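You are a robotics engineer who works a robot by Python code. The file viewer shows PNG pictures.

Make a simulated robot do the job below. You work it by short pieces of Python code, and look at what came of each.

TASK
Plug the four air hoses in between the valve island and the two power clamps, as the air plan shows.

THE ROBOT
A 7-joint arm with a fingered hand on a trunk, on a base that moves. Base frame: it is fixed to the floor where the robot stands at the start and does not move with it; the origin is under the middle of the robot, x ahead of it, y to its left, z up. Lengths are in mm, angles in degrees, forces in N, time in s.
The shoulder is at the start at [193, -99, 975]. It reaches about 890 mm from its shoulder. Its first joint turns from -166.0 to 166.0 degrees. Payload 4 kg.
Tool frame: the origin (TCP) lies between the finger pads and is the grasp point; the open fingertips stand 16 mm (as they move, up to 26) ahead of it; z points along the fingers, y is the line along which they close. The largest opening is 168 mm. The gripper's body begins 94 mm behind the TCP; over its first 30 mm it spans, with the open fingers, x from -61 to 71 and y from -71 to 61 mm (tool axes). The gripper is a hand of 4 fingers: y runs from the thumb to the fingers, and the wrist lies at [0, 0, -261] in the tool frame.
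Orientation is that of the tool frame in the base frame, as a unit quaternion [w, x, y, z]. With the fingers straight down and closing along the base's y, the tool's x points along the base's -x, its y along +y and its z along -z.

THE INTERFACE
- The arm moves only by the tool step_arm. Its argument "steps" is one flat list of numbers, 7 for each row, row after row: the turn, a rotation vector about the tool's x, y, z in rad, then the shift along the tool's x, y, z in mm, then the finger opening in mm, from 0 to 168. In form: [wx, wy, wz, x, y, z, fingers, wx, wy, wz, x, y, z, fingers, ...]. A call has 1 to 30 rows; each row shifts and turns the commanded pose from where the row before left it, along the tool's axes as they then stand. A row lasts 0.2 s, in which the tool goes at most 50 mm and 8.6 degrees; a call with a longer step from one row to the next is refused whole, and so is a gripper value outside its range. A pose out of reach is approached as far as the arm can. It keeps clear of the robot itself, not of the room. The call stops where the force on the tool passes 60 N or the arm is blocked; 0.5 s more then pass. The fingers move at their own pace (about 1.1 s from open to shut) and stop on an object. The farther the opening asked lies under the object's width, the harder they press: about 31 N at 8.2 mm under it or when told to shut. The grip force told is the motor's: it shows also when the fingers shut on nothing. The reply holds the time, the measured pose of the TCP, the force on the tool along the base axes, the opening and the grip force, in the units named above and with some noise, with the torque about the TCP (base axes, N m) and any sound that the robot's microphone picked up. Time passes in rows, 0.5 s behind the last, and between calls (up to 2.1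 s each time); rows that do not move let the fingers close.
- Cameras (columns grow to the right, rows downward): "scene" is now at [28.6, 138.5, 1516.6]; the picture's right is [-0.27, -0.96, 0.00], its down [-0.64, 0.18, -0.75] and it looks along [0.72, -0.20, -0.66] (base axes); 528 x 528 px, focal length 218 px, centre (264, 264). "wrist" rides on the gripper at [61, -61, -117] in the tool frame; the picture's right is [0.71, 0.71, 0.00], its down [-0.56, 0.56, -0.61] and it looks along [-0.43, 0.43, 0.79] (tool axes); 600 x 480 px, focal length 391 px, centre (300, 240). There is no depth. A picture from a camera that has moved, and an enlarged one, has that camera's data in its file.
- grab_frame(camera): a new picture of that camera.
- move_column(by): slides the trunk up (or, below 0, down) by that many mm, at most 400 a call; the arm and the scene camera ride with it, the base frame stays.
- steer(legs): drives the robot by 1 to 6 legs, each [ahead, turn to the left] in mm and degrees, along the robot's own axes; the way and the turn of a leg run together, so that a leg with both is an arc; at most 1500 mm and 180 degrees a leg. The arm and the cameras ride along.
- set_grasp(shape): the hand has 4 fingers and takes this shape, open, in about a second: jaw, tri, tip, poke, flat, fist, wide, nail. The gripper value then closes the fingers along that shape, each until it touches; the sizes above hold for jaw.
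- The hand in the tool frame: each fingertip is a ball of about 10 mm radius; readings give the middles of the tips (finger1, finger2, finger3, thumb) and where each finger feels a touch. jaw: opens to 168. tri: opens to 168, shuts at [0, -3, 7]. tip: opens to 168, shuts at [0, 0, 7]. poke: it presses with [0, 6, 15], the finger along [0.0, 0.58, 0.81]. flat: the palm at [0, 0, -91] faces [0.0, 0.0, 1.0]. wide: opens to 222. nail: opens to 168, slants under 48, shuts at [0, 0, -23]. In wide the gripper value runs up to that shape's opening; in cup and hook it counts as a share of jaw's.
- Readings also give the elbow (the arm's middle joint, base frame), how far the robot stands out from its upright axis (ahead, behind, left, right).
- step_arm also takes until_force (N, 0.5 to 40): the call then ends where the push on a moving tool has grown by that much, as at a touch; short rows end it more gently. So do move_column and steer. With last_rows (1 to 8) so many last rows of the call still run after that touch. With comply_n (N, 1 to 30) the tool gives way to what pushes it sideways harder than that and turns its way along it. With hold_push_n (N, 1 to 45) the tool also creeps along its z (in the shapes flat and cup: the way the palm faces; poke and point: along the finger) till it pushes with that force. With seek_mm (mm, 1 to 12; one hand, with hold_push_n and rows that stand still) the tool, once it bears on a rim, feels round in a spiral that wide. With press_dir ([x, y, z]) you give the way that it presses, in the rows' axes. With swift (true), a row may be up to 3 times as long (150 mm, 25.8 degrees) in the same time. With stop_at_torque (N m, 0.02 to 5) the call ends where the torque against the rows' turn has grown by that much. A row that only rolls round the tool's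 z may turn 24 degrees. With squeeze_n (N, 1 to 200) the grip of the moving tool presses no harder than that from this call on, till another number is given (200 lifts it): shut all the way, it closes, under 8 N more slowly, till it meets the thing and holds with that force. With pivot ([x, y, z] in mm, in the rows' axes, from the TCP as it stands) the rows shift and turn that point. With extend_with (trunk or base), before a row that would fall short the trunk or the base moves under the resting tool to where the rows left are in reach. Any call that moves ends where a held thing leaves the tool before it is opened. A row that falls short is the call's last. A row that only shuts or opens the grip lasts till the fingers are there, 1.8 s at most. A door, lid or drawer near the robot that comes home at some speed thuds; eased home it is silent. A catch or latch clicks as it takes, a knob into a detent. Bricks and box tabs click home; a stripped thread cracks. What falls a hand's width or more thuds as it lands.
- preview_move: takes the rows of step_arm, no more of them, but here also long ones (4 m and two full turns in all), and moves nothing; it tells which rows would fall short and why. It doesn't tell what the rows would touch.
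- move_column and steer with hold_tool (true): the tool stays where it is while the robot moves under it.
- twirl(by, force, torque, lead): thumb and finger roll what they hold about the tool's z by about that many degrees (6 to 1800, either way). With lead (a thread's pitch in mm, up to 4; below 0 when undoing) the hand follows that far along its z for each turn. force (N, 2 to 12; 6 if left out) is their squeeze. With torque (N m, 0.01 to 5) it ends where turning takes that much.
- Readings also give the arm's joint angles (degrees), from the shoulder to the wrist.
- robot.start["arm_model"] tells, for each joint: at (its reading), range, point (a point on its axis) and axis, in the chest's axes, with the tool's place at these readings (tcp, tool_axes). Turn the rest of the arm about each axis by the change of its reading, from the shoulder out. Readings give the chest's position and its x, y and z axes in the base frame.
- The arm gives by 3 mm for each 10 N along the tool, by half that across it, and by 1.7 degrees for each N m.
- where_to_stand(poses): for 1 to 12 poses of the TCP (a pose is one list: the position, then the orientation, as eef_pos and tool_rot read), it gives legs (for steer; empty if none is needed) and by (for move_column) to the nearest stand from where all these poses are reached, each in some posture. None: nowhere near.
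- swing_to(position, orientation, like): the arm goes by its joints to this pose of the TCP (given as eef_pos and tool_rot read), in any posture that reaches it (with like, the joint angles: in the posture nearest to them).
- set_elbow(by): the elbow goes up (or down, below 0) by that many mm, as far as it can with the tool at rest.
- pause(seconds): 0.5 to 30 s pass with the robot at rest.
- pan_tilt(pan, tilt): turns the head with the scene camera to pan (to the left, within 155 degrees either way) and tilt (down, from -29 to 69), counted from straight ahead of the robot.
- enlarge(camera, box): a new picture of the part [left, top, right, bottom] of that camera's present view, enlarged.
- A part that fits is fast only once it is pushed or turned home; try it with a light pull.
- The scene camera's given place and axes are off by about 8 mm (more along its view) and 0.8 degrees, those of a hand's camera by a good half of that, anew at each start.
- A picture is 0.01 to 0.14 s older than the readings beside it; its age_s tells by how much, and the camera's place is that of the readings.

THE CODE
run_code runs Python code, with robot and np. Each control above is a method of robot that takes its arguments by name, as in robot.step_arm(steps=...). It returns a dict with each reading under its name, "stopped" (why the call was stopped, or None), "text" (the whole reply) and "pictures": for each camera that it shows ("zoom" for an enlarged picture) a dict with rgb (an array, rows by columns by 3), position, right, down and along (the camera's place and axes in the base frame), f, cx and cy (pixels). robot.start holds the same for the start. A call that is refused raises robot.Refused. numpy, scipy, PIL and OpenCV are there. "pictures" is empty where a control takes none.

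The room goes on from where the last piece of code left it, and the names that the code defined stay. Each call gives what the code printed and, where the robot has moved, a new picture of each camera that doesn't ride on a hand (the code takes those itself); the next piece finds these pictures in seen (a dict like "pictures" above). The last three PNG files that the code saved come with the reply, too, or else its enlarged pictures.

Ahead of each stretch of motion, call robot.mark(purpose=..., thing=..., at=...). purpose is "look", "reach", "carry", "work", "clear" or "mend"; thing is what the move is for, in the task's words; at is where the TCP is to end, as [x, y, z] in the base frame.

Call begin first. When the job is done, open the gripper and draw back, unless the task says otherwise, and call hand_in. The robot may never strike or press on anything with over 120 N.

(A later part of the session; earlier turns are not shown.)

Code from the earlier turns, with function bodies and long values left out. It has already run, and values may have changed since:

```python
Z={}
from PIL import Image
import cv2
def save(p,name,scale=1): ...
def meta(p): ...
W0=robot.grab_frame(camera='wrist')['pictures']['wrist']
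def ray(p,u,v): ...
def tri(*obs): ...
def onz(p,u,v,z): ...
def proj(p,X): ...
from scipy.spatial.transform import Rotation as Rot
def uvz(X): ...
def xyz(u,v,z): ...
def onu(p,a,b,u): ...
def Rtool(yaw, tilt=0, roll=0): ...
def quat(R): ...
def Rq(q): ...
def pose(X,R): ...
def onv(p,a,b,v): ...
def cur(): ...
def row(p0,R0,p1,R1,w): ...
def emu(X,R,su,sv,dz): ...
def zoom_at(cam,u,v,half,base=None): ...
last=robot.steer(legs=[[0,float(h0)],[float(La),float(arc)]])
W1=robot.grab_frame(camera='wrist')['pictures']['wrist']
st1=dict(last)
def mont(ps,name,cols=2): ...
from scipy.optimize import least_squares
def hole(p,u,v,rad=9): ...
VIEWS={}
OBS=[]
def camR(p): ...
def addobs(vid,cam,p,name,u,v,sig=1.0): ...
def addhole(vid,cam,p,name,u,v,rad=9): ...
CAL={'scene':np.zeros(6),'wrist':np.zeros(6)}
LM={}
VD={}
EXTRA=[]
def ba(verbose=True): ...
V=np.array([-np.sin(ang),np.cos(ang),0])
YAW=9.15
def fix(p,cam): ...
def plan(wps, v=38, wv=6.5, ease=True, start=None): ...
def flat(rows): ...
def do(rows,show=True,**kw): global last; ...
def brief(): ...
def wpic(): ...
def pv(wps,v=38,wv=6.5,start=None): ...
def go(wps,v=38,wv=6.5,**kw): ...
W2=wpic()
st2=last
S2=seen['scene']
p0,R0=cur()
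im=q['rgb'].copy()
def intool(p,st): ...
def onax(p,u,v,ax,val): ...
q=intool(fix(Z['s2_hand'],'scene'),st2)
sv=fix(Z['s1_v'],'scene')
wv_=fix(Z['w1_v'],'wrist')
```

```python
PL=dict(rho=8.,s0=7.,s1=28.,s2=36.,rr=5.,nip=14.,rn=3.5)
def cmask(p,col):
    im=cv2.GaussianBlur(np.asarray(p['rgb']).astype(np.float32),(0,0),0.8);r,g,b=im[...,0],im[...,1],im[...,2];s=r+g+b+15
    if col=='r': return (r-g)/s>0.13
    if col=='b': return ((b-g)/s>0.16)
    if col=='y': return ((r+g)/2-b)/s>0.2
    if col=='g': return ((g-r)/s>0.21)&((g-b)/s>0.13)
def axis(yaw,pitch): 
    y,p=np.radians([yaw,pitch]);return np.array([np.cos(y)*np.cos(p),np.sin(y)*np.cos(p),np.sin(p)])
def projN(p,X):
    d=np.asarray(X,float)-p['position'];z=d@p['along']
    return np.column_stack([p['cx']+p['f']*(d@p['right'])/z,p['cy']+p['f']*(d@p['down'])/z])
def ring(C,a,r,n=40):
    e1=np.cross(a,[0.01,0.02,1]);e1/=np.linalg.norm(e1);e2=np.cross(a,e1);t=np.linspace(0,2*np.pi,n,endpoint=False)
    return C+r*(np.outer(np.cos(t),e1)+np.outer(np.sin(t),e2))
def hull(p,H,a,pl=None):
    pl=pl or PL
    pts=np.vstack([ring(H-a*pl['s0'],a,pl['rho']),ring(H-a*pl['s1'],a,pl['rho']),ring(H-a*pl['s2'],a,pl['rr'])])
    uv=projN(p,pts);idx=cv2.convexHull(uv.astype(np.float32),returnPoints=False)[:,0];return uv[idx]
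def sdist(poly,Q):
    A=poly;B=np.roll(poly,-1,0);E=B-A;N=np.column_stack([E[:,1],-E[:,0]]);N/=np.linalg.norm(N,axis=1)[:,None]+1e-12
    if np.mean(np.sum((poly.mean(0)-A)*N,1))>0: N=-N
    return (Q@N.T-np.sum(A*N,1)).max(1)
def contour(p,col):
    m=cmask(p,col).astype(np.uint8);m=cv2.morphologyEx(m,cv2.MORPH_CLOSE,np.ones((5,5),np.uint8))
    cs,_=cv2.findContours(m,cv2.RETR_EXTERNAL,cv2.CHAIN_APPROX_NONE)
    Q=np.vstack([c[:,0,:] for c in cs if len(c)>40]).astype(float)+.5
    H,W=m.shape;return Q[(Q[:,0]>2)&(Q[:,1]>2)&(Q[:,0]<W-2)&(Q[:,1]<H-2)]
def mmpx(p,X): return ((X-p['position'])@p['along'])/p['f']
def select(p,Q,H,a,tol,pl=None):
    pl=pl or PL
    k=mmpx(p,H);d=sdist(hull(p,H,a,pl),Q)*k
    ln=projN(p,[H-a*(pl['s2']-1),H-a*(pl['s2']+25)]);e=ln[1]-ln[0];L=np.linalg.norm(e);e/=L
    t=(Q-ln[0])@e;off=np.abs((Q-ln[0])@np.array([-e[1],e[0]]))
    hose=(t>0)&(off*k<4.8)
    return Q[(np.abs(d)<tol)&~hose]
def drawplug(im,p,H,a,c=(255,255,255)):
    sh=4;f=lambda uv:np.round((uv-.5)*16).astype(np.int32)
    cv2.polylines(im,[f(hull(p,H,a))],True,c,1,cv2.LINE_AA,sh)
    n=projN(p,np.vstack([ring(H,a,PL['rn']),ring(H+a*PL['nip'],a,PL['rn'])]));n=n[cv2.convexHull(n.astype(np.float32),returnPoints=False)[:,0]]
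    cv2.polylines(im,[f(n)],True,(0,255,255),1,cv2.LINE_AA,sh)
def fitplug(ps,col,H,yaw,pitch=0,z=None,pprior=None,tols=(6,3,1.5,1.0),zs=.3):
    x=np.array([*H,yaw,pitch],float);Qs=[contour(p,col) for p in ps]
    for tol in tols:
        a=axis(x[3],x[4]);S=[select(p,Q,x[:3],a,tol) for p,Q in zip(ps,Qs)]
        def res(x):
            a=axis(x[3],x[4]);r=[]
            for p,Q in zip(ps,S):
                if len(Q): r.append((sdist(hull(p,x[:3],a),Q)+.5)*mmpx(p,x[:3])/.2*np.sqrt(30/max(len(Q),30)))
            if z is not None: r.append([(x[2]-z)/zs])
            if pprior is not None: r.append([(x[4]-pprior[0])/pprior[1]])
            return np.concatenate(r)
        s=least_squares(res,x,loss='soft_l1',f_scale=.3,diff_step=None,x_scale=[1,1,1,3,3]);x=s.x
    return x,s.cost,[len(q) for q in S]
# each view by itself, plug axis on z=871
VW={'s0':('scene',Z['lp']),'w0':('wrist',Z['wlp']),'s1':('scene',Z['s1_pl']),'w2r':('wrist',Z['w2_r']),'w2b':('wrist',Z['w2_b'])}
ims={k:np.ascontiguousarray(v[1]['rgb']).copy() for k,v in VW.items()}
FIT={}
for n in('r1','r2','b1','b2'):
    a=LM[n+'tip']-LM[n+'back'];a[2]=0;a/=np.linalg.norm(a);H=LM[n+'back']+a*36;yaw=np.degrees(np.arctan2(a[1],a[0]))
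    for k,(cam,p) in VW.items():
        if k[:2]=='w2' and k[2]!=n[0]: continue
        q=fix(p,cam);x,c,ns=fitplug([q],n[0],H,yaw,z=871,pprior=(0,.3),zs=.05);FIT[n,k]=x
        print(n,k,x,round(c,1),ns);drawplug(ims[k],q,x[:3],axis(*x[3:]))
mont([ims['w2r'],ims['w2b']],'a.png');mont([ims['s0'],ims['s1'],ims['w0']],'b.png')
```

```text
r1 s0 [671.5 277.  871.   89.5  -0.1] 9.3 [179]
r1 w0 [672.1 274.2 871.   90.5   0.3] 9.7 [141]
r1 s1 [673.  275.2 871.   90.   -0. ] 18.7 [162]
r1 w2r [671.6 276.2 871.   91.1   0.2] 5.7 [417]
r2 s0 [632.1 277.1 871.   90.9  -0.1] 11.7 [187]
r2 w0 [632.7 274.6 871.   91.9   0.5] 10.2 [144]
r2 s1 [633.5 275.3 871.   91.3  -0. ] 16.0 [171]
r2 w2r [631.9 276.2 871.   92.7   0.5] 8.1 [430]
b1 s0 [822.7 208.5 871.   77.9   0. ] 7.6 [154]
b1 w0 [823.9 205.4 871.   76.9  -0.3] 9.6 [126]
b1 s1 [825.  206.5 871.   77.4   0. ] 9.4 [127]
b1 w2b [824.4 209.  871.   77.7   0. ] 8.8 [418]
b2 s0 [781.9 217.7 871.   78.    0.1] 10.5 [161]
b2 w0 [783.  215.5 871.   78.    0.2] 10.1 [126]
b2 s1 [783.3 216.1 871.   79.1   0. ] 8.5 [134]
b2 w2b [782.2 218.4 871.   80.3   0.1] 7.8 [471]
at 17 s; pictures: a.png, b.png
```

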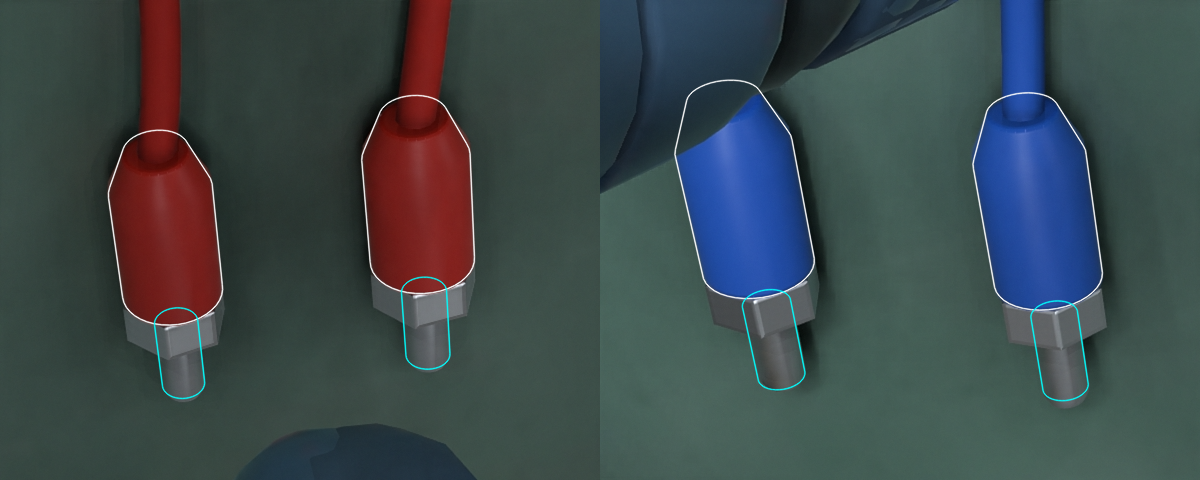

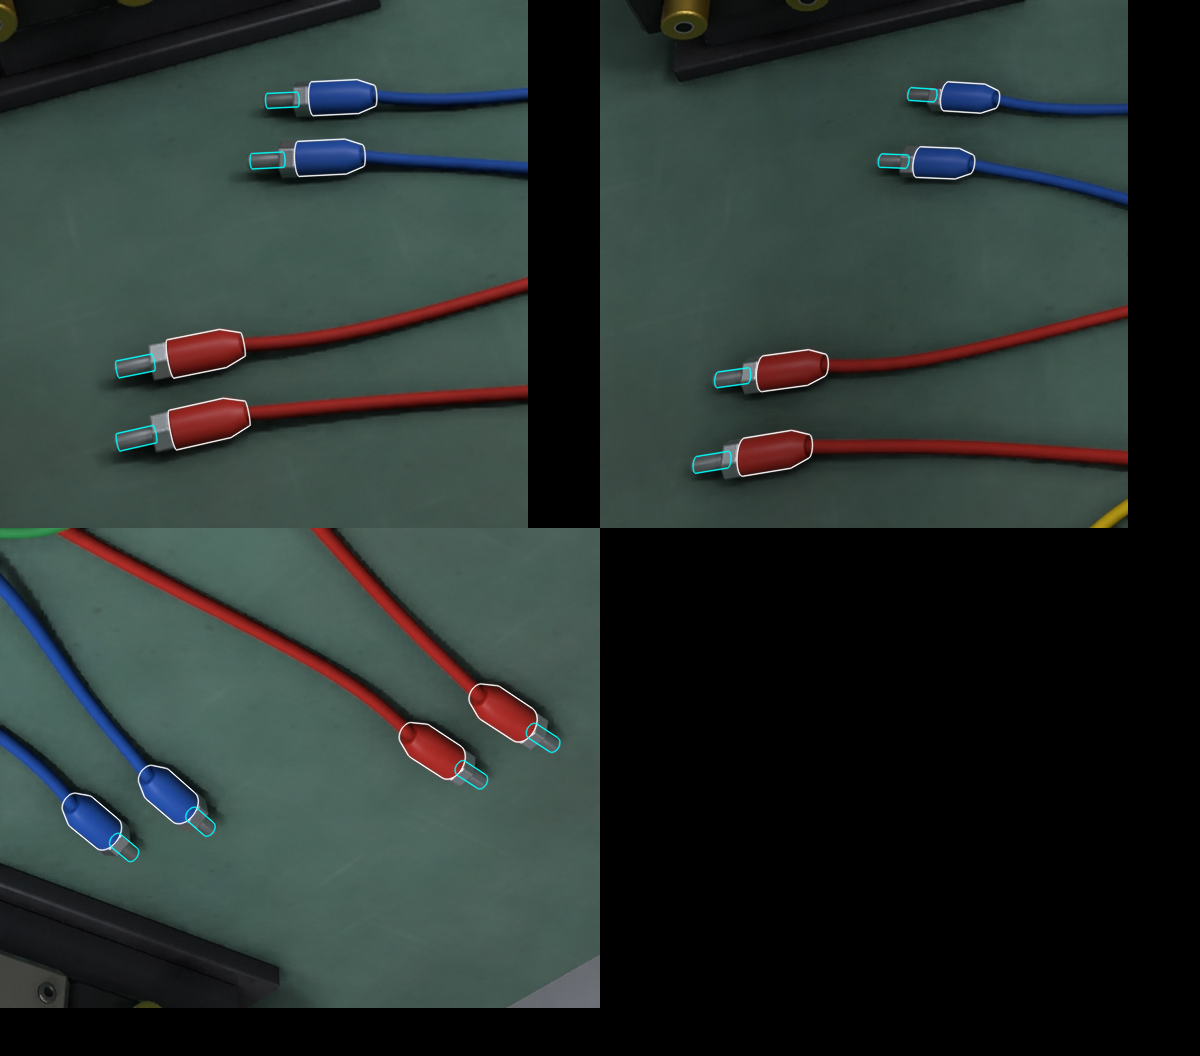

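```python
OBS[:]=[o for o in OBS if not(o[1].endswith('tip') or o[1].endswith('back'))]
def addplug(vid,cam,p,name,x,sigmm=.35):
    q=fix(p,cam);C=x[:3]-axis(x[3],x[4])*20;uv=proj(q,C);addobs(vid,cam,p,name,uv[0],uv[1],sigmm/mmpx(q,C))
for (n,k),x in FIT.items(): addplug(k[:2],VW[k][0],VW[k][1],n+'c',x)
EXTRA.append(lambda lm:[(lm[a][2]-lm['r1c'][2])/.4 for a in('r2c','b1c','b2c')]+[(lm[a][2]-lm['A'][2])/.3 for a in('LO','RO')])
ba()
TILT=3
def grasp_pose(H,yaw,c=40,z=None,tilt=None):
    tilt=TILT if tilt is None else tilt
    R=Rtool(yaw,tilt);a=axis(yaw,0);C=np.array(H,float)-a*c
    if z is not None: C[2]=z
    return C-R[:,2]*6.5,R     # C: middle of the four tips
a=axis(90.5,0);H=LM['r1c']+20*a
P,R=grasp_pose(H,90.5,z=930)
go([(P+[6,-30,25],Rtool(88,TILT),50),(P,R,42)],v=30)
W3=wpic();st3=last
Z['w3_r']=zoom_at('wrist',*proj(fix(W3,'wrist'),(LM['r1c']+LM['r2c'])/2),90)
save(W3,'a.png',1.5)
Z['s3_hand']=zoom_at('scene',*proj(fix(S2,'scene'),P+[0,0,20]),36)
mont([Z['w3_r'],Z['s3_hand']],'b.png')
```

```text
cost 7.097353724487874 160
{'scene': array([-0.36, -0.6 ,  0.96,  0.57, -0.28,  0.66]), 'wrist': array([-0.12, -2.34, -3.23,  0.03,  0.07, -0.08])} {'scene': array([2.86, 3.14, 2.82, 0.16, 0.18, 0.15]), 'wrist': array([2.18, 2.57, 3.2 , 0.13, 0.15, 0.17])}
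s0 [ 0.19 -0.09  0.04  0.03  0.04 -0.  ]
w0 [ 0.21 -0.02 -0.09 -0.02  0.03 -0.04]
s1 [-0.19  0.09 -0.03 -0.02 -0.05  0.02]
w1 [-0.02  0.01  0.05  0.02  0.   -0.05]
w2 [-0.19 -0.07 -0.03 -0.   -0.03  0.09]
A [903.7  -5.1 924.3] uvz [ 891.4 -148.7  924.3] sd [2.6 2.6 3.6]
B [912.3 -59.1 924.3] uvz [ 891.3 -203.4  924.3] sd [2.7 2.7 3.6]
C [ 921.  -113.1  924.3] uvz [ 891.3 -258.1  924.3] sd [2.7 2.7 3.6]
D [ 929.6 -167.1  924.3] uvz [ 891.2 -312.8  924.3] sd [2.8 2.8 3.6]
LO [849.6 331.7 924.3] uvz [891.5 192.3 924.3] sd [2.5 2.5 3.6]
LS [859.9 267.8 924.3] uvz [891.6 127.6 924.3] sd [2.5 2.5 3.6]
RO [ 963.  -375.6  924.3] uvz [ 891.1 -523.9  924.3] sd [3.3 3.2 3.6]
b1c [819.8 187.4 870.9] uvz [839.2  54.7 870.9] sd [2.6 2.4 3.6]
b2c [778.5 196.7 871.1] uvz [799.8  70.5 871.1] sd [2.4 2.3 3.6]
pBL [1063.9  153.7 1055.5] uvz [1074.8  -17.5 1055.5] sd [7.  3.2 5.1]
pBR [1131.8 -269.  1055.5] uvz [1074.6 -445.6 1055.5] sd [7.9 4.3 5.1]
pTL [1064.8  153.3 1364.6] uvz [1075.7  -18.  1364.6] sd [7.  3.3 4.1]
pTR [1129.4 -268.7 1364.6] uvz [1072.3 -444.8 1364.6] sd [9.3 4.2 4.1]
r1c [671.7 255.5 871. ] uvz [703.8 145.4 871. ] sd [2.2 2.1 3.6]
r2c [632.5 255.5 871. ] uvz [665.1 151.7 871. ] sd [2.1 2.1 3.6]
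scr1 [882.6 220.9 917.3] uvz [906.5  77.7 917.3] sd [2.6 2.6 3.7]
scr2 [890.8 171.5 917.3] uvz [906.7  27.7 917.3] sd [2.6 2.6 3.7]
t 19.3 pos [673.9 238.4 937. ] uvz [703.2 128.2 937. ] yaw 90.0 pitch 3.0 F [0.3, 0.8, -0.4] T [0.03, -0.01, 0.0] w 41.2 g 0.1 stopped None
    fingertips: [[21.5, 0.4, 3.1], [-0.6, 20.2, 3.4], [-20.6, 0.2, 3.0], [-0.3, -24.7, 4.0]]
    joint angles: [44.4, -111.6, 71.4, 14.9, 51.2, 91.1, -111.3]
    joints allow a turn about the tool's z of: [310.0, -100.0]
    trunk travel left (down, up): [-582.0, 8.0]
    stops so far: 1
at 19 s; pictures: scene, a.png, b.png
```

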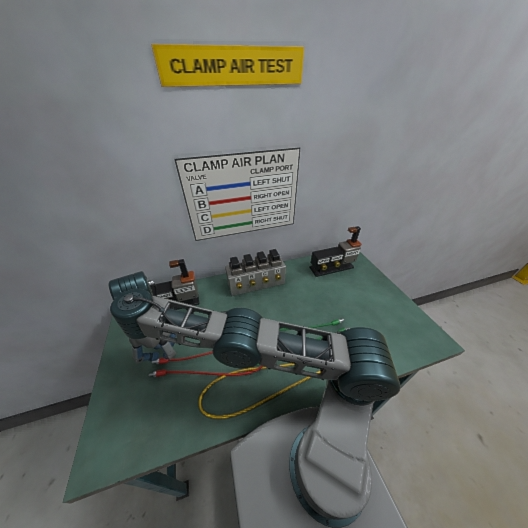

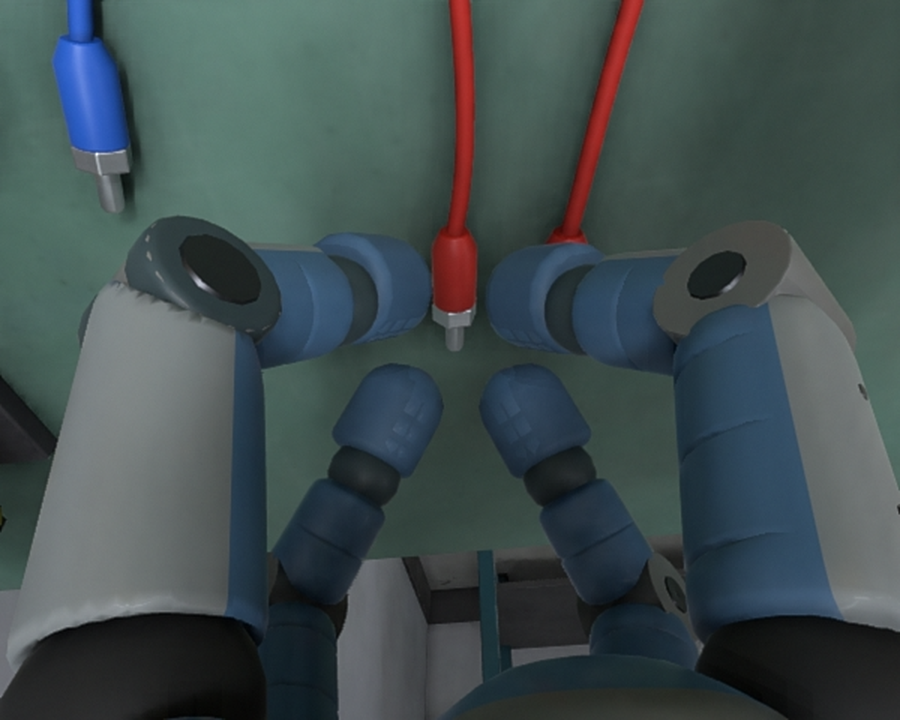

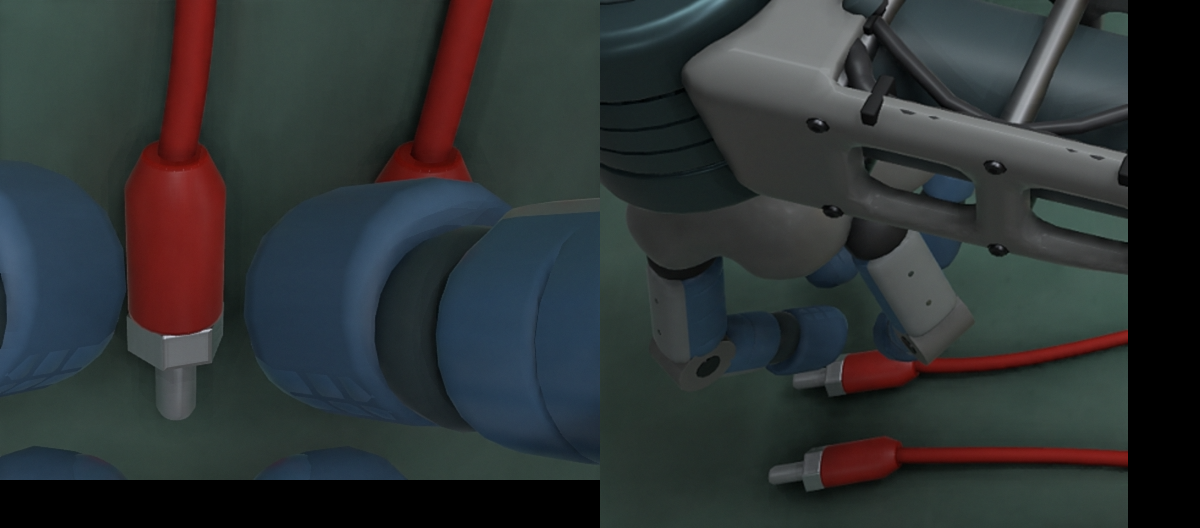

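```python
r=robot.grab_frame(camera='wrist');print(r.keys());print(r['text'])
W3b=r['pictures']['wrist'];print(meta(W3b),meta(W3))
q=intool(fix(W3,'wrist'),st3)
print(onax(q,220/1.5,268/1.5,0,12),onax(q,716/1.5,274/1.5,1,-12),onax(q,677/1.5,594/1.5,0,12))
q=intool(fix(Z['s3_hand'],'scene'),st3)
print('f2 mid',onax(q,108,366,0,12))
im=cv2.resize(W3b['rgb'],(1200,960));q=intool(fix(W3,'wrist'),st3)
for t in last['fingertips']:
    X=np.array(t);pts=[]
    d=X-q['position'];d/=np.linalg.norm(d)
    uv=projN(q,ring(X,d,10))*2
    cv2.polylines(im,[np.round(uv).astype(np.int32)],True,(255,255,0),1,cv2.LINE_AA)
Image.fromarray(im).save('a.png')
```

```text
dict_keys(['stopped', 'text', 'taken', 'pictures'])
taken
{'position': array([ 674.1,  146.1, 1049.6]), 'right': array([-1.,  0.,  0.]), 'down': array([0. , 0.8, 0.7]), 'along': array([-0. ,  0.7, -0.8]), 'f': 390.9, 'cx': 300.0, 'cy': 240.0, 'age_s': 0.113} {'position': array([ 674.1,  146.1, 1049.6]), 'right': array([-1.,  0.,  0.]), 'down': array([0. , 0.8, 0.7]), 'along': array([-0. ,  0.7, -0.8]), 'f': 390.9, 'cx': 300.0, 'cy': 240.0, 'age_s': 0.113}
[ 12.  -57.9 -45.3] [ 61.2 -12.  -51. ] [ 12.  62. -45.]
f2 mid [ 12.  62. -45.]
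at 19 s; pictures: a.png
```

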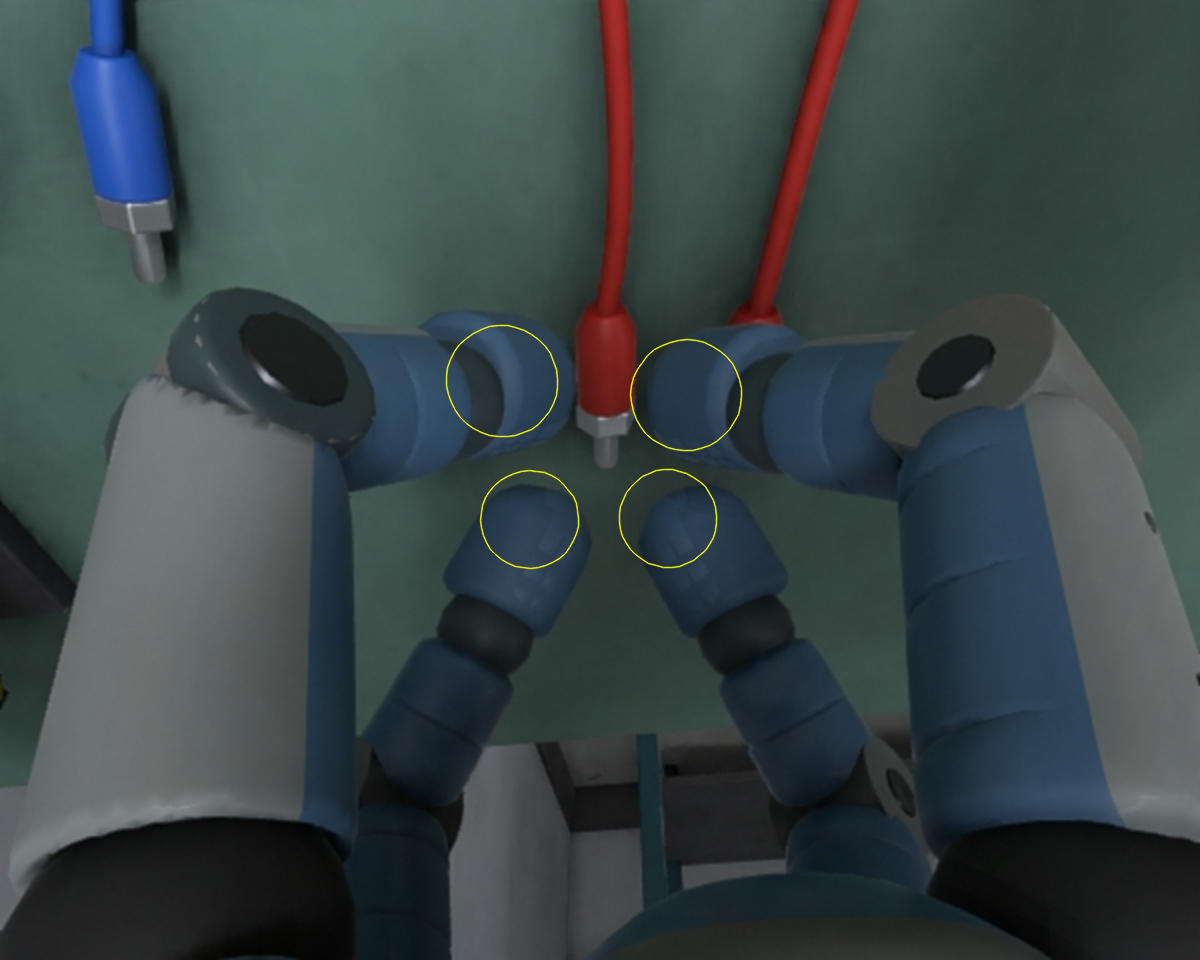

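```python
q=fix(Z['w3_r'],'wrist');x,c,ns=fitplug([q],'r',H,90.5,z=871,pprior=(0,.3),zs=.05);print(x,c,ns)
addplug('w3','wrist',Z['w3_r'],'r1c',x)
Z['w3_b']=zoom_at('wrist',62,75,70)
q=fix(Z['w3_b'],'wrist');x,c,ns=fitplug([q],'b',FIT['b2','w2b'][:3],79,z=871,pprior=(0,.3),zs=.05);print(x,c,ns)
addplug('w3','wrist',Z['w3_b'],'b2c',x)
import inspect
CPRI=[('wrist',0,-2.6,.3)]
def ba(verbose=True):
    vids=list(VIEWS);names=sorted({o[1] for o in OBS if sum(q[1]==o[1] for q in OBS)>1})
    for n in names:
        if n not in LM:
            A=np.zeros((3,3));b=np.zeros(3)
            for o in OBS:
                if o[1]==n:
                    _,P,R=VIEWS[o[0]];d=R@np.array([o[2],o[3],1]);d/=np.linalg.norm(d);M=np.eye(3)-np.outer(d,d);A+=M;b+=M@P
            LM[n]=np.linalg.lstsq(A,b,rcond=None)[0]
    x0=np.concatenate([CAL['scene'],CAL['wrist']]+[VD.get(v,np.zeros(6)) for v in vids]+[LM[n] for n in names])
    use=[o for o in OBS if o[1] in names]
    def unpack(x):
        c={'scene':x[:6],'wrist':x[6:12]};vd={v:x[12+6*i:18+6*i] for i,v in enumerate(vids)}
        k=12+6*len(vids);lm={n:x[k+3*i:k+3*i+3] for i,n in enumerate(names)};return c,vd,lm
    def res(x):
        c,vd,lm=unpack(x);cams={}
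        for v in vids:
            cam,P,R=VIEWS[v];e=c[cam]+vd[v];cams[v]=(P+R@e[:3],R@Rot.from_rotvec(np.radians(e[3:])).as_matrix())
        r=[]
        for v,n,a,b,s in use:
            P,R=cams[v];d=R.T@(lm[n]-P);r+=[(d[0]/d[2]-a)/s,(d[1]/d[2]-b)/s]
        r+=list(c['scene']/np.array([5,5,8,.5,.5,.5]))+list(c['wrist']/np.array([3,3,4,.3,.3,.3]))
        for v in vids: r+=list(vd[v]/np.array([.6,.6,.6,.08,.08,.08]))
        for f in EXTRA: r+=list(f(lm))
        for cam,i,m,s in CPRI: r.append((c[cam][i]-m)/s)
        return np.array(r)
    s=least_squares(res,x0,loss='soft_l1',f_scale=2)
    c,vd,lm=unpack(s.x);CAL.update(c);VD.update(vd);LM.update(lm)
    cov=np.linalg.pinv(s.jac.T@s.jac);sd=np.sqrt(np.diag(cov));c2,_,l2=unpack(sd)
    if verbose:
        with np.printoptions(precision=2):
            print('cost',s.cost,len(s.fun));print(c,c2)
            for v in vids[-4:]: print(v,vd[v])
        for n in names:
            if n[0] not in 'ps': print(n,lm[n],'uvz',uvz(lm[n]),'sd',l2[n])
        for i,o in enumerate(use):
            if np.hypot(*s.fun[2*i:2*i+2])>2.5: print('out',o[:2],s.fun[2*i:2*i+2])
ba()
zp=LM['r1c'][2]
q=fix(Z['w3_r'],'wrist');x,c,ns=fitplug([q],'r',H,90.5,z=zp,pprior=(0,.3),zs=.05);print(x,c,ns)
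```

```text
[671.9 275.6 871.   90.7   0. ] 7.133976388414567 [431]
[782.2 216.5 871.   79.1   0.2] 14.304395798387704 [801]
cost 8.198523692505136 171
{'scene': array([-0.51, -1.  ,  0.71,  0.63, -0.25,  0.7 ]), 'wrist': array([-2.54, -2.41, -3.59,  0.01,  0.08, -0.09])} {'scene': array([2.73, 3.08, 2.5 , 0.15, 0.18, 0.14]), 'wrist': array([0.3 , 2.51, 3.06, 0.12, 0.14, 0.17])}
s1 [-0.12  0.01  0.05 -0.   -0.03  0.02]
w1 [-0.1   0.14  0.1   0.01 -0.02 -0.04]
w2 [-0.26 -0.13  0.05  0.   -0.03  0.09]
w3 [ 0.16 -0.11 -0.14  0.01  0.01 -0.01]
A [906.5  -5.7 923.9] uvz [ 894.  -149.8  923.9] sd [1.4 2.4 3.5]
B [915.1 -59.9 923.9] uvz [ 893.9 -204.7  923.9] sd [1.5 2.5 3.5]
C [ 923.8 -114.1  923.9] uvz [ 893.9 -259.5  923.9] sd [1.6 2.5 3.5]
D [ 932.4 -168.2  923.9] uvz [ 893.8 -314.4  923.9] sd [1.7 2.5 3.6]
LO [852.4 331.9 924. ] uvz [894.3 192.1 924. ] sd [1.2 2.4 3.5]
LS [862.7 267.9 924. ] uvz [894.4 127.3 924. ] sd [1.2 2.4 3.5]
RO [ 965.8 -377.4  923.9] uvz [ 893.5 -526.1  923.9] sd [2.3 2.7 3.6]
b1c [822.7 187.4 870.2] uvz [842.   54.2 870.2] sd [1.2 2.3 3.5]
b2c [781.2 196.7 870.4] uvz [802.5  70.  870.4] sd [1.1 2.2 3.5]
r1c [674.2 255.7 870.3] uvz [706.3 145.2 870.3] sd [0.9 2.  3.5]
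r2c [634.8 255.7 870.3] uvz [667.4 151.5 870.3] sd [0.9 1.9 3.5]
[674.3 276.1 870.3  90.7   0. ] 7.982524151378875 [431]
at 19 s; pictures: 092_zoom.png
```

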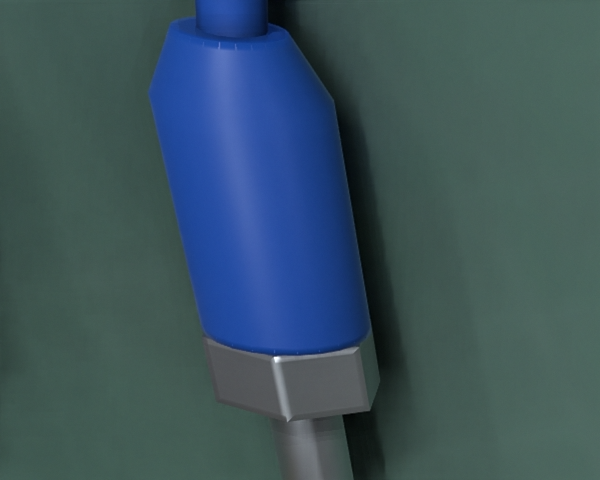

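```python
TILT=5
def grasp_pose(H,yaw,c=40,z=None,tilt=None,lat=0):
    tilt=TILT if tilt is None else tilt
    R=Rtool(yaw,tilt);a=axis(yaw,0);C=np.array(H,float)-a*c+axis(yaw+90,0)*lat
    if z is not None: C[2]=z
    return C-R[:,2]*3.7,R     # C: middle of the four tips
Hr1=x[:3].copy();yr1=x[3]
P,R=grasp_pose(Hr1,yr1,c=39,z=892,lat=-0.5);print(P)
go([(P,R,52)],v=14)
def tipsview(p,name='a.png',sc=2,extra=None):
    q=fix(p,'wrist');im=cv2.resize(np.asarray(p['rgb']),None,fx=sc,fy=sc,interpolation=cv2.INTER_CUBIC);p0,R0=cur()
    for t in last['fingertips']:
        X=p0+R0@np.array(t);d=X-q['position'];d/=np.linalg.norm(d)
        cv2.polylines(im,[np.round(projN(q,ring(X,d,10))*sc).astype(np.int32)],True,(255,255,0),1,cv2.LINE_AA)
    Image.fromarray(im).save(name)
def tipsrel(H,yaw):
    p0,R0=cur();a=axis(yaw,0);l=axis(yaw+90,0)
    for nm,t in zip(('f1 rearL','f2 frontL','f3 frontR','th rearR'),last['fingertips']):
        X=p0+R0@np.array(t)-H;print(nm,'s %.1f lat %.1f dz %.1f'%(-X@a,X@l,X[2]))
W4=wpic();st4=last;Z['w4']=zoom_at('wrist',305,245,110);tipsview(Z['w4']);tipsrel(Hr1,yr1)
q=fix(Z['w4'],'wrist');x,c,ns=fitplug([q],'r',Hr1,90.5,z=zp,pprior=(0,.3),zs=.05);print(x,c,ns)
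```

```text
[675.3 236.8 895.7]
t 20.9 pos [676.  234.7 894.5] uvz [704.7 124.2 894.5] yaw 91.1 pitch 5.2 F [0.3, 0.4, 0.6] T [0.03, 0.04, 0.0] w 51.3 g 0.1 stopped None
    fingertips: [[36.7, -0.1, 7.0], [-0.7, 36.3, 6.8], [-35.1, 0.1, 7.6], [-0.4, -35.9, 7.4]]
    joint angles: [42.9, -111.1, 82.7, 1.8, 68.9, 91.2, -129.0]
    joints allow a turn about the tool's z of: [310.0, -60.0]
    trunk travel left (down, up): [-582.0, 8.0]
    stops so far: 1
f1 rearL s 66.8 lat 24.5 dz 14.8
f2 frontL s 14.9 lat 24.1 dz 19.7
f3 frontR s 15.8 lat -25.8 dz 19.0
th rearR s 65.6 lat -27.1 dz 14.7
[674.8 276.  870.3  90.7   0. ] 9.980221610015967 [386]
at 21 s; pictures: scene, a.png
```

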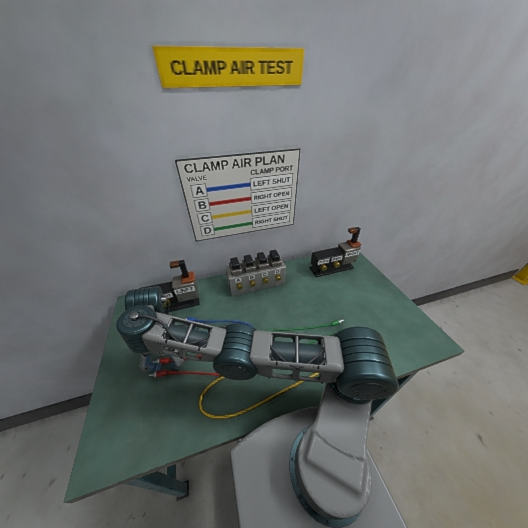

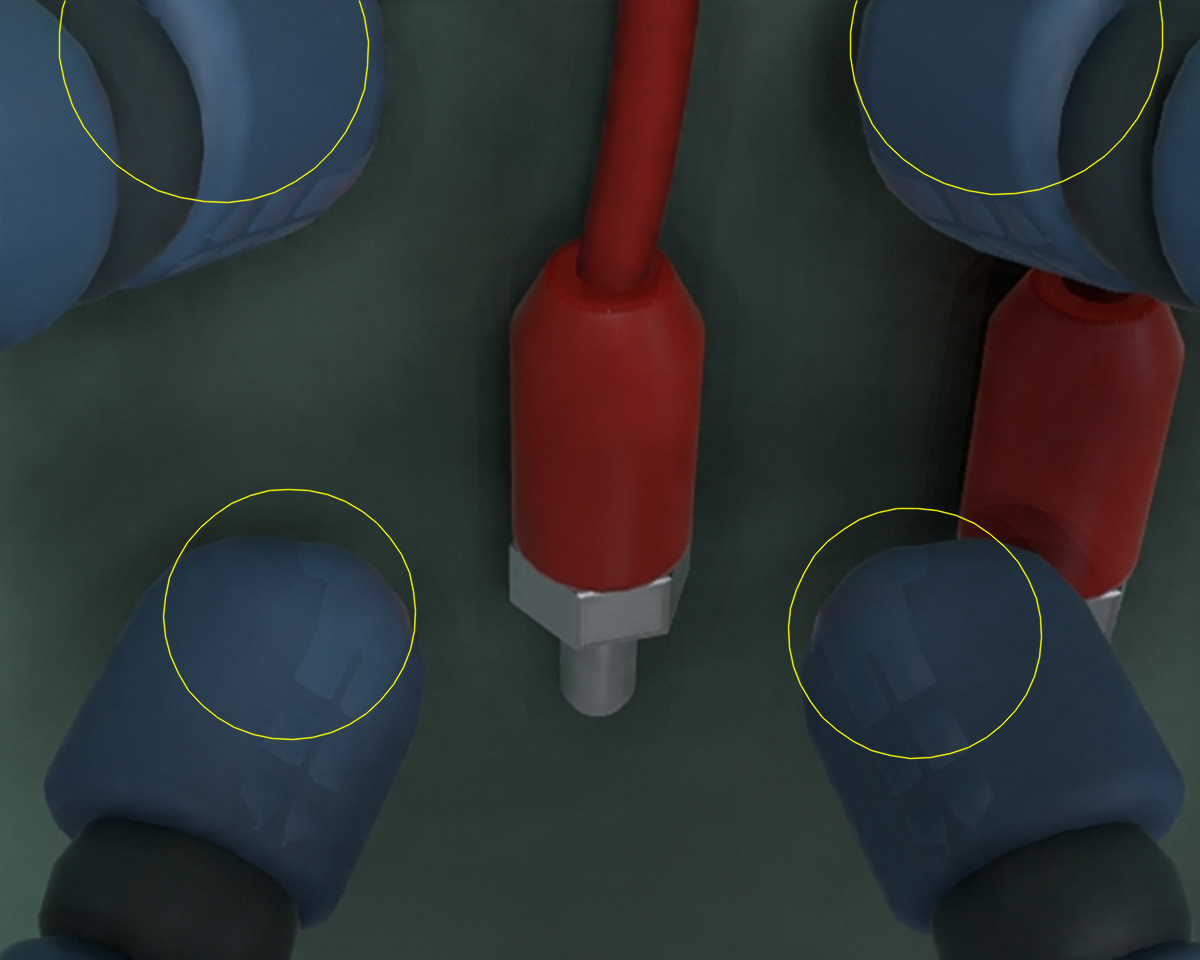

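```python
print(last['elbow'])
last=robot.set_elbow(by=110);print(last['elbow']);brief();tipsrel(Hr1,yr1)
```

```text
[548.7, 2.6, 1096.1]
[548.7, 2.6, 1096.1]
t 21.3 pos [676.  235.2 894.2] uvz [704.8 124.7 894.2] yaw 91.1 pitch 5.0 F [0.2, -0.1, 0.3] T [0.01, -0.01, -0.02] w 51.3 g 0.0 stopped None
    fingertips: [[36.7, -0.1, 7.0], [-0.7, 36.3, 6.8], [-35.1, 0.1, 7.6], [-0.4, -35.9, 7.4]]
    joint angles: [42.8, -111.0, 82.6, 2.1, 68.8, 91.2, -129.0]
    out of reach, approached as far as the arm can: row 1
    trunk travel left (down, up): [-582.0, 8.0]
    stops so far: 1
f1 rearL s 66.4 lat 24.4 dz 14.5
f2 frontL s 14.4 lat 24.1 dz 19.3
f3 frontR s 15.3 lat -25.8 dz 18.7
th rearR s 65.1 lat -27.1 dz 14.5
at 21 s; pictures: scene
```

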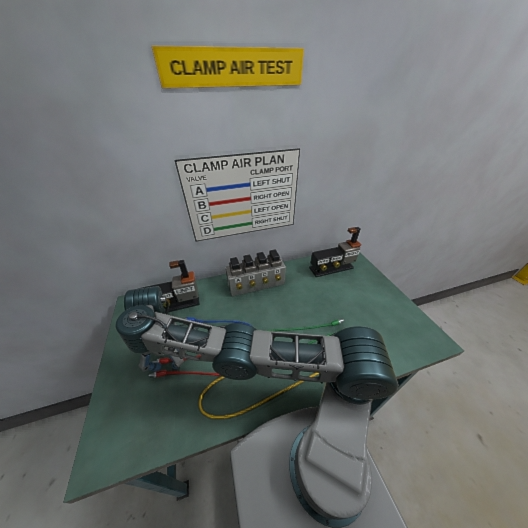

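```python
AM=robot.start['arm_model'];Q0=np.array(AM['at']);QR=np.array(AM['range']);AP=np.array(AM['point']);AX=np.array(AM['axis']);AX/=np.linalg.norm(AX,axis=1)[:,None]
T0=np.array(AM['tcp']);RT0=np.array(AM['tool_axes']).T
def chest(st=None):
    st=st or last;return np.array(st['chest position']),np.array(st['chest axes']).T
def fk(q,ch,full=False):
    R=np.eye(3);t=np.zeros(3);pts=[];axs=[]
    for i in range(7):
        p=R@AP[i]+t;a=R@AX[i];pts.append(p);axs.append(a)
        Ri=Rot.from_rotvec(a*np.radians(q[i]-Q0[i])).as_matrix();R=Ri@R;t=Ri@(t-p)+p
    P=ch[1]@(R@T0+t)+ch[0];RR=ch[1]@R@RT0
    if full: return P,RR,np.array(pts)@ch[1].T+ch[0],np.array(axs)@ch[1].T
    return P,RR
print(fk(last['joint angles'],chest()),cur())
def jac(q,ch):
    P,R,pts,axs=fk(q,ch,True);return P,R,np.vstack([np.cross(axs,P-pts).T,axs.T*300])
def ik(P,R,q,ch,q1=None,it=80):
    q=np.array(q,float)
    if q1 is not None: q[0]=q1
    for _ in range(it):
        p,r,J=jac(q,ch);e=np.concatenate([P-p,300*Rot.from_matrix(R@r.T).as_rotvec()])
        if np.linalg.norm(e)<.02: break
        if q1 is not None: J=J.copy();J[:,0]=0
        dq=np.degrees(J.T@np.linalg.solve(J@J.T+(1+.5*np.linalg.norm(e))*np.eye(6),e));dq*=min(1,20/np.abs(dq).max())
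        q=np.clip(q+dq,QR[:,0],QR[:,1])
    return q,np.linalg.norm(e),np.linalg.svd(jac(q,ch)[2],compute_uv=False)[-1]
ch=chest()
KEY={'r1':grasp_pose(Hr1,90.7,z=873),'RO':grasp_pose(LM['RO'],YAW,z=927),'RS':grasp_pose(LM['RO']-65*V,YAW,z=927),'B':grasp_pose(LM['B'],YAW,z=927),'LO':grasp_pose(LM['LO'],YAW,z=927),'LS':grasp_pose(LM['LS'],YAW,z=927),
 'y1':grasp_pose([620,-310,0],-76,z=873),'y2':grasp_pose([584,-320,0],-76,z=873),'g1':grasp_pose([726,-365,0],-78,z=873),'b1':grasp_pose([826,207,0],78,z=873)}
def sols(P,R,ch,q1s):
    for q1 in q1s:
        out=[]
        for q5 in(0,55,-55):
            sh=fk([q1,0,0,90,0,90,0],ch,True)[2][1];d=P-sh;az=np.degrees(np.arctan2(d[1],d[0]))-8
            a=R@np.array([-1,1,0]);ps=np.degrees(np.arctan2(a[1],a[0]))-8
            q,e,s=ik(P,R,[q1,np.clip(-az-q1,-130,130),50,55 if q5==0 else 35,q5,75 if q5==0 else 90,az-q5-ps-45],ch,q1)
            if e<.1 and not any(np.abs(q-o[0]).max()<1 for o in out): out.append((q,s))
        for q,s in out: print('    ',np.round(q).astype(int),'smin %.0f'%s)
for k,(P,R) in KEY.items():
    j1=fk(last['joint angles'],ch,True)[2][0];d=P-j1;az=np.degrees(np.arctan2(d[1],d[0]))-8
    print(k,'az %.0f dist %.0f'%(az,np.hypot(d[0],d[1])));sols(P,R,ch,[-az-40,-az,-az+40,-az+80])
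p0,R0=cur();print(robot.preview_move(steps=flat([row(p0,R0,p0-[0,0,16],R0,42)]))['text'])
```

```text
(array([675.6, 234.8, 895. ]), array([[-0.7, -0.7,  0. ],
       [-0.7,  0.7,  0.1],
       [-0.1,  0.1, -1. ]])) (array([676. , 235.2, 894.2]), array([[-0.7, -0.7,  0. ],
       [-0.7,  0.7,  0.1],
       [-0.1,  0.1, -1. ]]))
r1 az 43 dist 511
     [ -83   59   29  106   -6   43 -100] smin 117
     [-43   3  19 122  -4  36 -86] smin 117
     [ -3 -54  27 108  -3  40 -70] smin 116
     [ 37 -97  49  70  -4  56 -65] smin 102
RO az -29 dist 618
     [-11  55  44  69  -8  64 -83] smin 88
     [ -11   45   74   12   83   93 -163] smin 69
     [-11  63  72  15 -83  86 -15] smin 70
     [ 29   2  31  89  -5  55 -74] smin 92
     [ 69 -51  42  71  -4  62 -61] smin 87
RS az -34 dist 653
     [ -6  55  55  48 -14  73 -82] smin 60
     [  -6   47   77    7   50   94 -137] smin 68
     [ -6  59  70  21 -51  85 -49] smin 60
     [ 34   2  39  76  -6  61 -77] smin 77
     [ 74 -50  53  52  -7  71 -64] smin 64
     [  74  -58   76    8   55   92 -118] smin 69
     [ 74 -44  72  15 -56  87 -21] smin 59
B az 2 dist 533
     [-42  56  24 100  -2  51 -58] smin 113
     [ -2   0  14 115   0  46 -44] smin 114
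     [ 38 -56  25 100   2  51 -30] smin 113
     [  78 -100   50   56    5   68  -29] smin 85
     [  78 -107   73   14   63   87  -80] smin 79
     [ 78 -92  75   9 -62  91  29] smin 82
LO az 38 dist 670
     [-78  48  60  39  10  76 -26] smin 45
     [-78  45  71  19  37  86 -50] smin 50
     [-78  54  78   5 -33  93  11] smin 60
     [-38  -3  44  68   7  64 -12] smin 68
     [-38 -11  72  15  82  86 -80] smin 39
     [-38   7  74  11 -82  93  67] smin 40
LS az 34 dist 633
     [-74  50  46  64   5  65 -27] smin 80
     [-74  42  73  13  75  87 -90] smin 63
     [-74  59  75  10 -74  91  43] smin 71
     [-34  -3  35  84   5  58 -15] smin 86
     [  6 -55  48  60  10  68  -6] smin 79
     [  6 -62  71  17  70  86 -60] smin 67
     [  6 -46  75  10 -69  93  62] smin 69
y1 az -31 dist 283
     [ 111 -119   15  128    6   37   43] smin 133
y2 az -36 dist 254
     [ 116 -122   11  134    6   35   41] smin 130
g1 az -32 dist 403
     [ -8  57  10 135   3  31 -11] smin 125
     [ 32  -7   1 147   5  29  13] smin 132
     [ 72 -67  13 131   6  35  32] smin 127
     [ 112 -108   32  101    7   47   31] smin 124
b1 az 27 dist 570
     [ -67   57   39   88   -7   50 -100] smin 105
     [-27   3  29 105  -5  42 -88] smin 106
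     [ 13 -52  38  90  -4  48 -74] smin 104
     [ 53 -95  70  31  -9  75 -65] smin 57
     [ 53 -93  80  11 -24  84 -51] smin 50
would fall short: row 1 (row 1: joint 4, 5 at its end (1 is at the shoulder); short by 8.0 mm and 0.0 degrees; another posture of the arm reaches the last pose; with extend_with the robot looks for a place from which the rows are in reach)
fingertips at the last pose, as now bent (base frame): [[650.0, 209.0, 870.0], [650.0, 260.0, 875.0], [700.0, 260.0, 875.0], [701.0, 210.0, 870.0]]
at 21 s; pictures: scene
```

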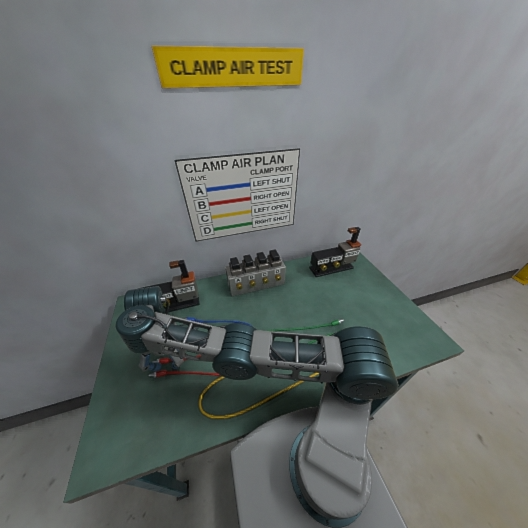

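```python
last=robot.move_column(by=-22,hold_tool=True);brief();print(last['chest position']);tipsrel(Hr1,yr1)
p0,R0=cur();print(robot.preview_move(steps=flat([row(p0,R0,p0-[0,0,20],R0,42)]))['text'])
```

```text
t 23.0 pos [675.2 236.1 895.6] uvz [704.2 125.7 895.6] yaw 91.1 pitch 5.1 F [0.9, 1.0, 0.3] T [-0.01, 0.02, 0.03] w 51.3 g 0.1 stopped None
    fingertips: [[36.7, -0.1, 7.0], [-0.7, 36.3, 6.8], [-35.1, 0.1, 7.6], [-0.4, -35.9, 7.4]]
    joint angles: [41.4, -109.9, 82.4, 2.3, 72.4, 91.1, -132.2]
    out of reach, approached as far as the arm can: row 1
    trunk travel left (down, up): [-583.0, 7.0]
    stops so far: 1
[291.3, -166.2, 1099.3]
f1 rearL s 65.5 lat 25.2 dz 15.9
f2 frontL s 13.5 lat 24.9 dz 20.7
f3 frontR s 14.4 lat -25.0 dz 20.1
th rearR s 64.2 lat -26.3 dz 15.9
would fall short: row 1 (row 1: joint 4, 5 at its end (1 is at the shoulder); short by 12.0 mm and 1.0 degrees; another posture of the arm reaches the last pose; with extend_with the robot looks for a place from which the rows are in reach)
fingertips at the last pose, as now bent (base frame): [[651.0, 210.0, 866.0], [650.0, 261.0, 871.0], [700.0, 261.0, 871.0], [702.0, 211.0, 867.0]]
at 23 s; pictures: scene
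```

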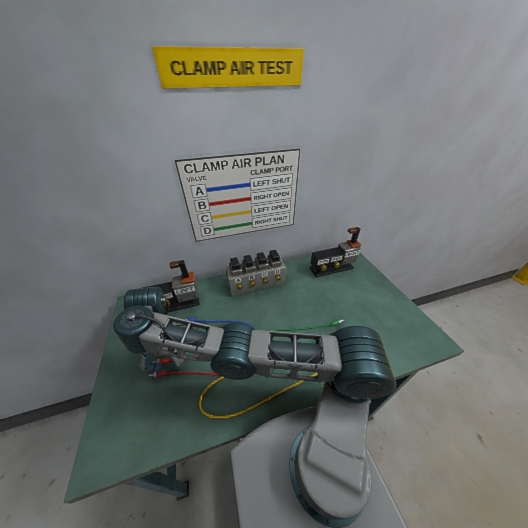

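```python
ch=chest();qn=np.array(last['joint angles']);p0,R0=cur()
def swingpath(qa,qb,ch,n=11):
    out=[]
    for t in np.linspace(0,1,n):
        P,R=fk(qa+(qb-qa)*t,ch);out.append([*P,np.degrees(np.arccos(-R[2,2]))])
    return np.array(out)
Pg,Rg=grasp_pose(Hr1,yr1,c=39,z=905,lat=-0.5)
for lift in (0,30):
  qa,e,s=ik(p0+[0,0,lift],R0,qn,ch);print('lift',lift,qa,e)
  for q1 in(30,10,-10):
    qb,e,s=ik(Pg,Rg,[q1,-60-q1,35,95,0,50,-70],ch,q1);sp=swingpath(qa,qb,ch);print(q1,qb,round(e,2),round(s));print(sp[:,:3].min(0),sp[:,:3].max(0),sp[:,3].max(),sp[:4,2])
```

```text
lift 0 [  41.6 -110.3   82.5    2.2   72.6   91.  -132.2] 0.0019357120446510552
30 [ 30.  -90.2  40.9  77.7  -3.5  56.7 -64.7] 0.0 105
[675.2 235.6 895.6] [739.1 246.3 914.7] 9.226727600051282 [895.6 900.9 906.  910.2]
10 [ 10.  -68.9  29.2  97.4  -3.1  48.7 -66.6] 0.0 114
[675.2 236.1 895.6] [760.6 251.1 921.9] 11.364822569294345 [895.6 902.9 910.  915.9]
-10 [-10.  -44.1  20.3 111.5  -3.3  43.7 -71.4] 0.0 116
[675.2 236.1 895.6] [786.5 252.7 928.8] 12.651533703366779 [895.6 904.9 913.9 921.4]
lift 30 [  41.3 -110.    76.     8.7   72.1   91.  -131.7] 0.006950902458758363
30 [ 30.  -90.2  40.9  77.7  -3.5  56.7 -64.7] 0.0 105
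[675.2 233.6 908.7] [737.2 242.8 930.4] 9.179150238203826 [925.6 927.7 929.5 930.4]
10 [ 10.  -68.9  29.2  97.4  -3.1  48.7 -66.6] 0.0 114
[675.2 235.2 908.7] [758.  246.5 936.5] 11.299785950562692 [925.6 929.7 933.4 935.8]
-10 [-10.  -44.1  20.3 111.5  -3.3  43.7 -71.4] 0.0 116
[675.2 236.1 908.7] [783.2 247.2 942.5] 12.575676853049501 [925.6 931.6 937.1 941. ]
at 23 s; pictures: none, as the robot has not moved
```

```python
robot.mark(purpose='mend',thing='arm posture over the red air hose plug',at=[675,237,912])
do([row(p0,R0,p0+[0,0,12],R0,52),row(p0,R0,p0+[0,0,12],R0,52)],show=True)
Pg,Rg=grasp_pose(Hr1,yr1,c=39,z=908,lat=-0.5)
qb,e,s=ik(Pg,Rg,[10,-69,30,97,0,50,-67],chest(),10)
last=robot.swing_to(position=[float(t) for t in Pg],orientation=[float(t) for t in quat(Rg)],like=[float(t) for t in qb]);brief();tipsrel(Hr1,yr1)
W5=wpic();st5=last;Z['w5']=zoom_at('wrist',305,235,110);tipsview(Z['w5'])
q=fix(Z['w5'],'wrist');x,c,ns=fitplug([q],'r',Hr1,90.5,z=zp,pprior=(0,.3),zs=.05);print(x,c,ns)
```

```text
t 23.8 pos [674.5 235.6 916.9] uvz [703.4 125.3 916.9] yaw 91.1 pitch 5.1 F [-1.3, 0.5, 0.5] T [-0.02, -0.02, -0.01] w 51.3 g 0.0 stopped None
    fingertips: [[36.7, -0.1, 7.0], [-0.7, 36.3, 6.8], [-35.1, 0.1, 7.6], [-0.4, -35.9, 7.4]]
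    joint angles: [41.4, -110.1, 77.7, 7.0, 71.8, 91.1, -131.4]
    joints allow a turn about the tool's z of: [310.0, -80.0]
    trunk travel left (down, up): [-583.0, 7.0]
    stops so far: 1
t 26.6 pos [674.9 236.8 912.6] uvz [704.  126.5 912.6] yaw 90.8 pitch 5.0 F [0.0, -0.6, 0.2] T [0.01, -0.03, 0.02] w 51.4 g 0.0 stopped None
    fingertips: [[36.7, -0.1, 7.0], [-0.7, 36.3, 6.8], [-35.1, 0.1, 7.6], [-0.4, -35.9, 7.4]]
    joint angles: [11.0, -70.1, 29.7, 96.2, -3.0, 49.4, -66.6]
    trunk travel left (down, up): [-583.0, 7.0]
    stops so far: 1
f1 rearL s 64.7 lat 25.7 dz 33.0
f2 frontL s 12.7 lat 25.1 dz 37.8
f3 frontR s 13.8 lat -24.8 dz 36.9
th rearR s 63.6 lat -25.9 dz 32.8
[673.2 275.2 870.3  90.8   0.1] 5.45483701501063 [372]
at 27 s; pictures: scene, a.png
```

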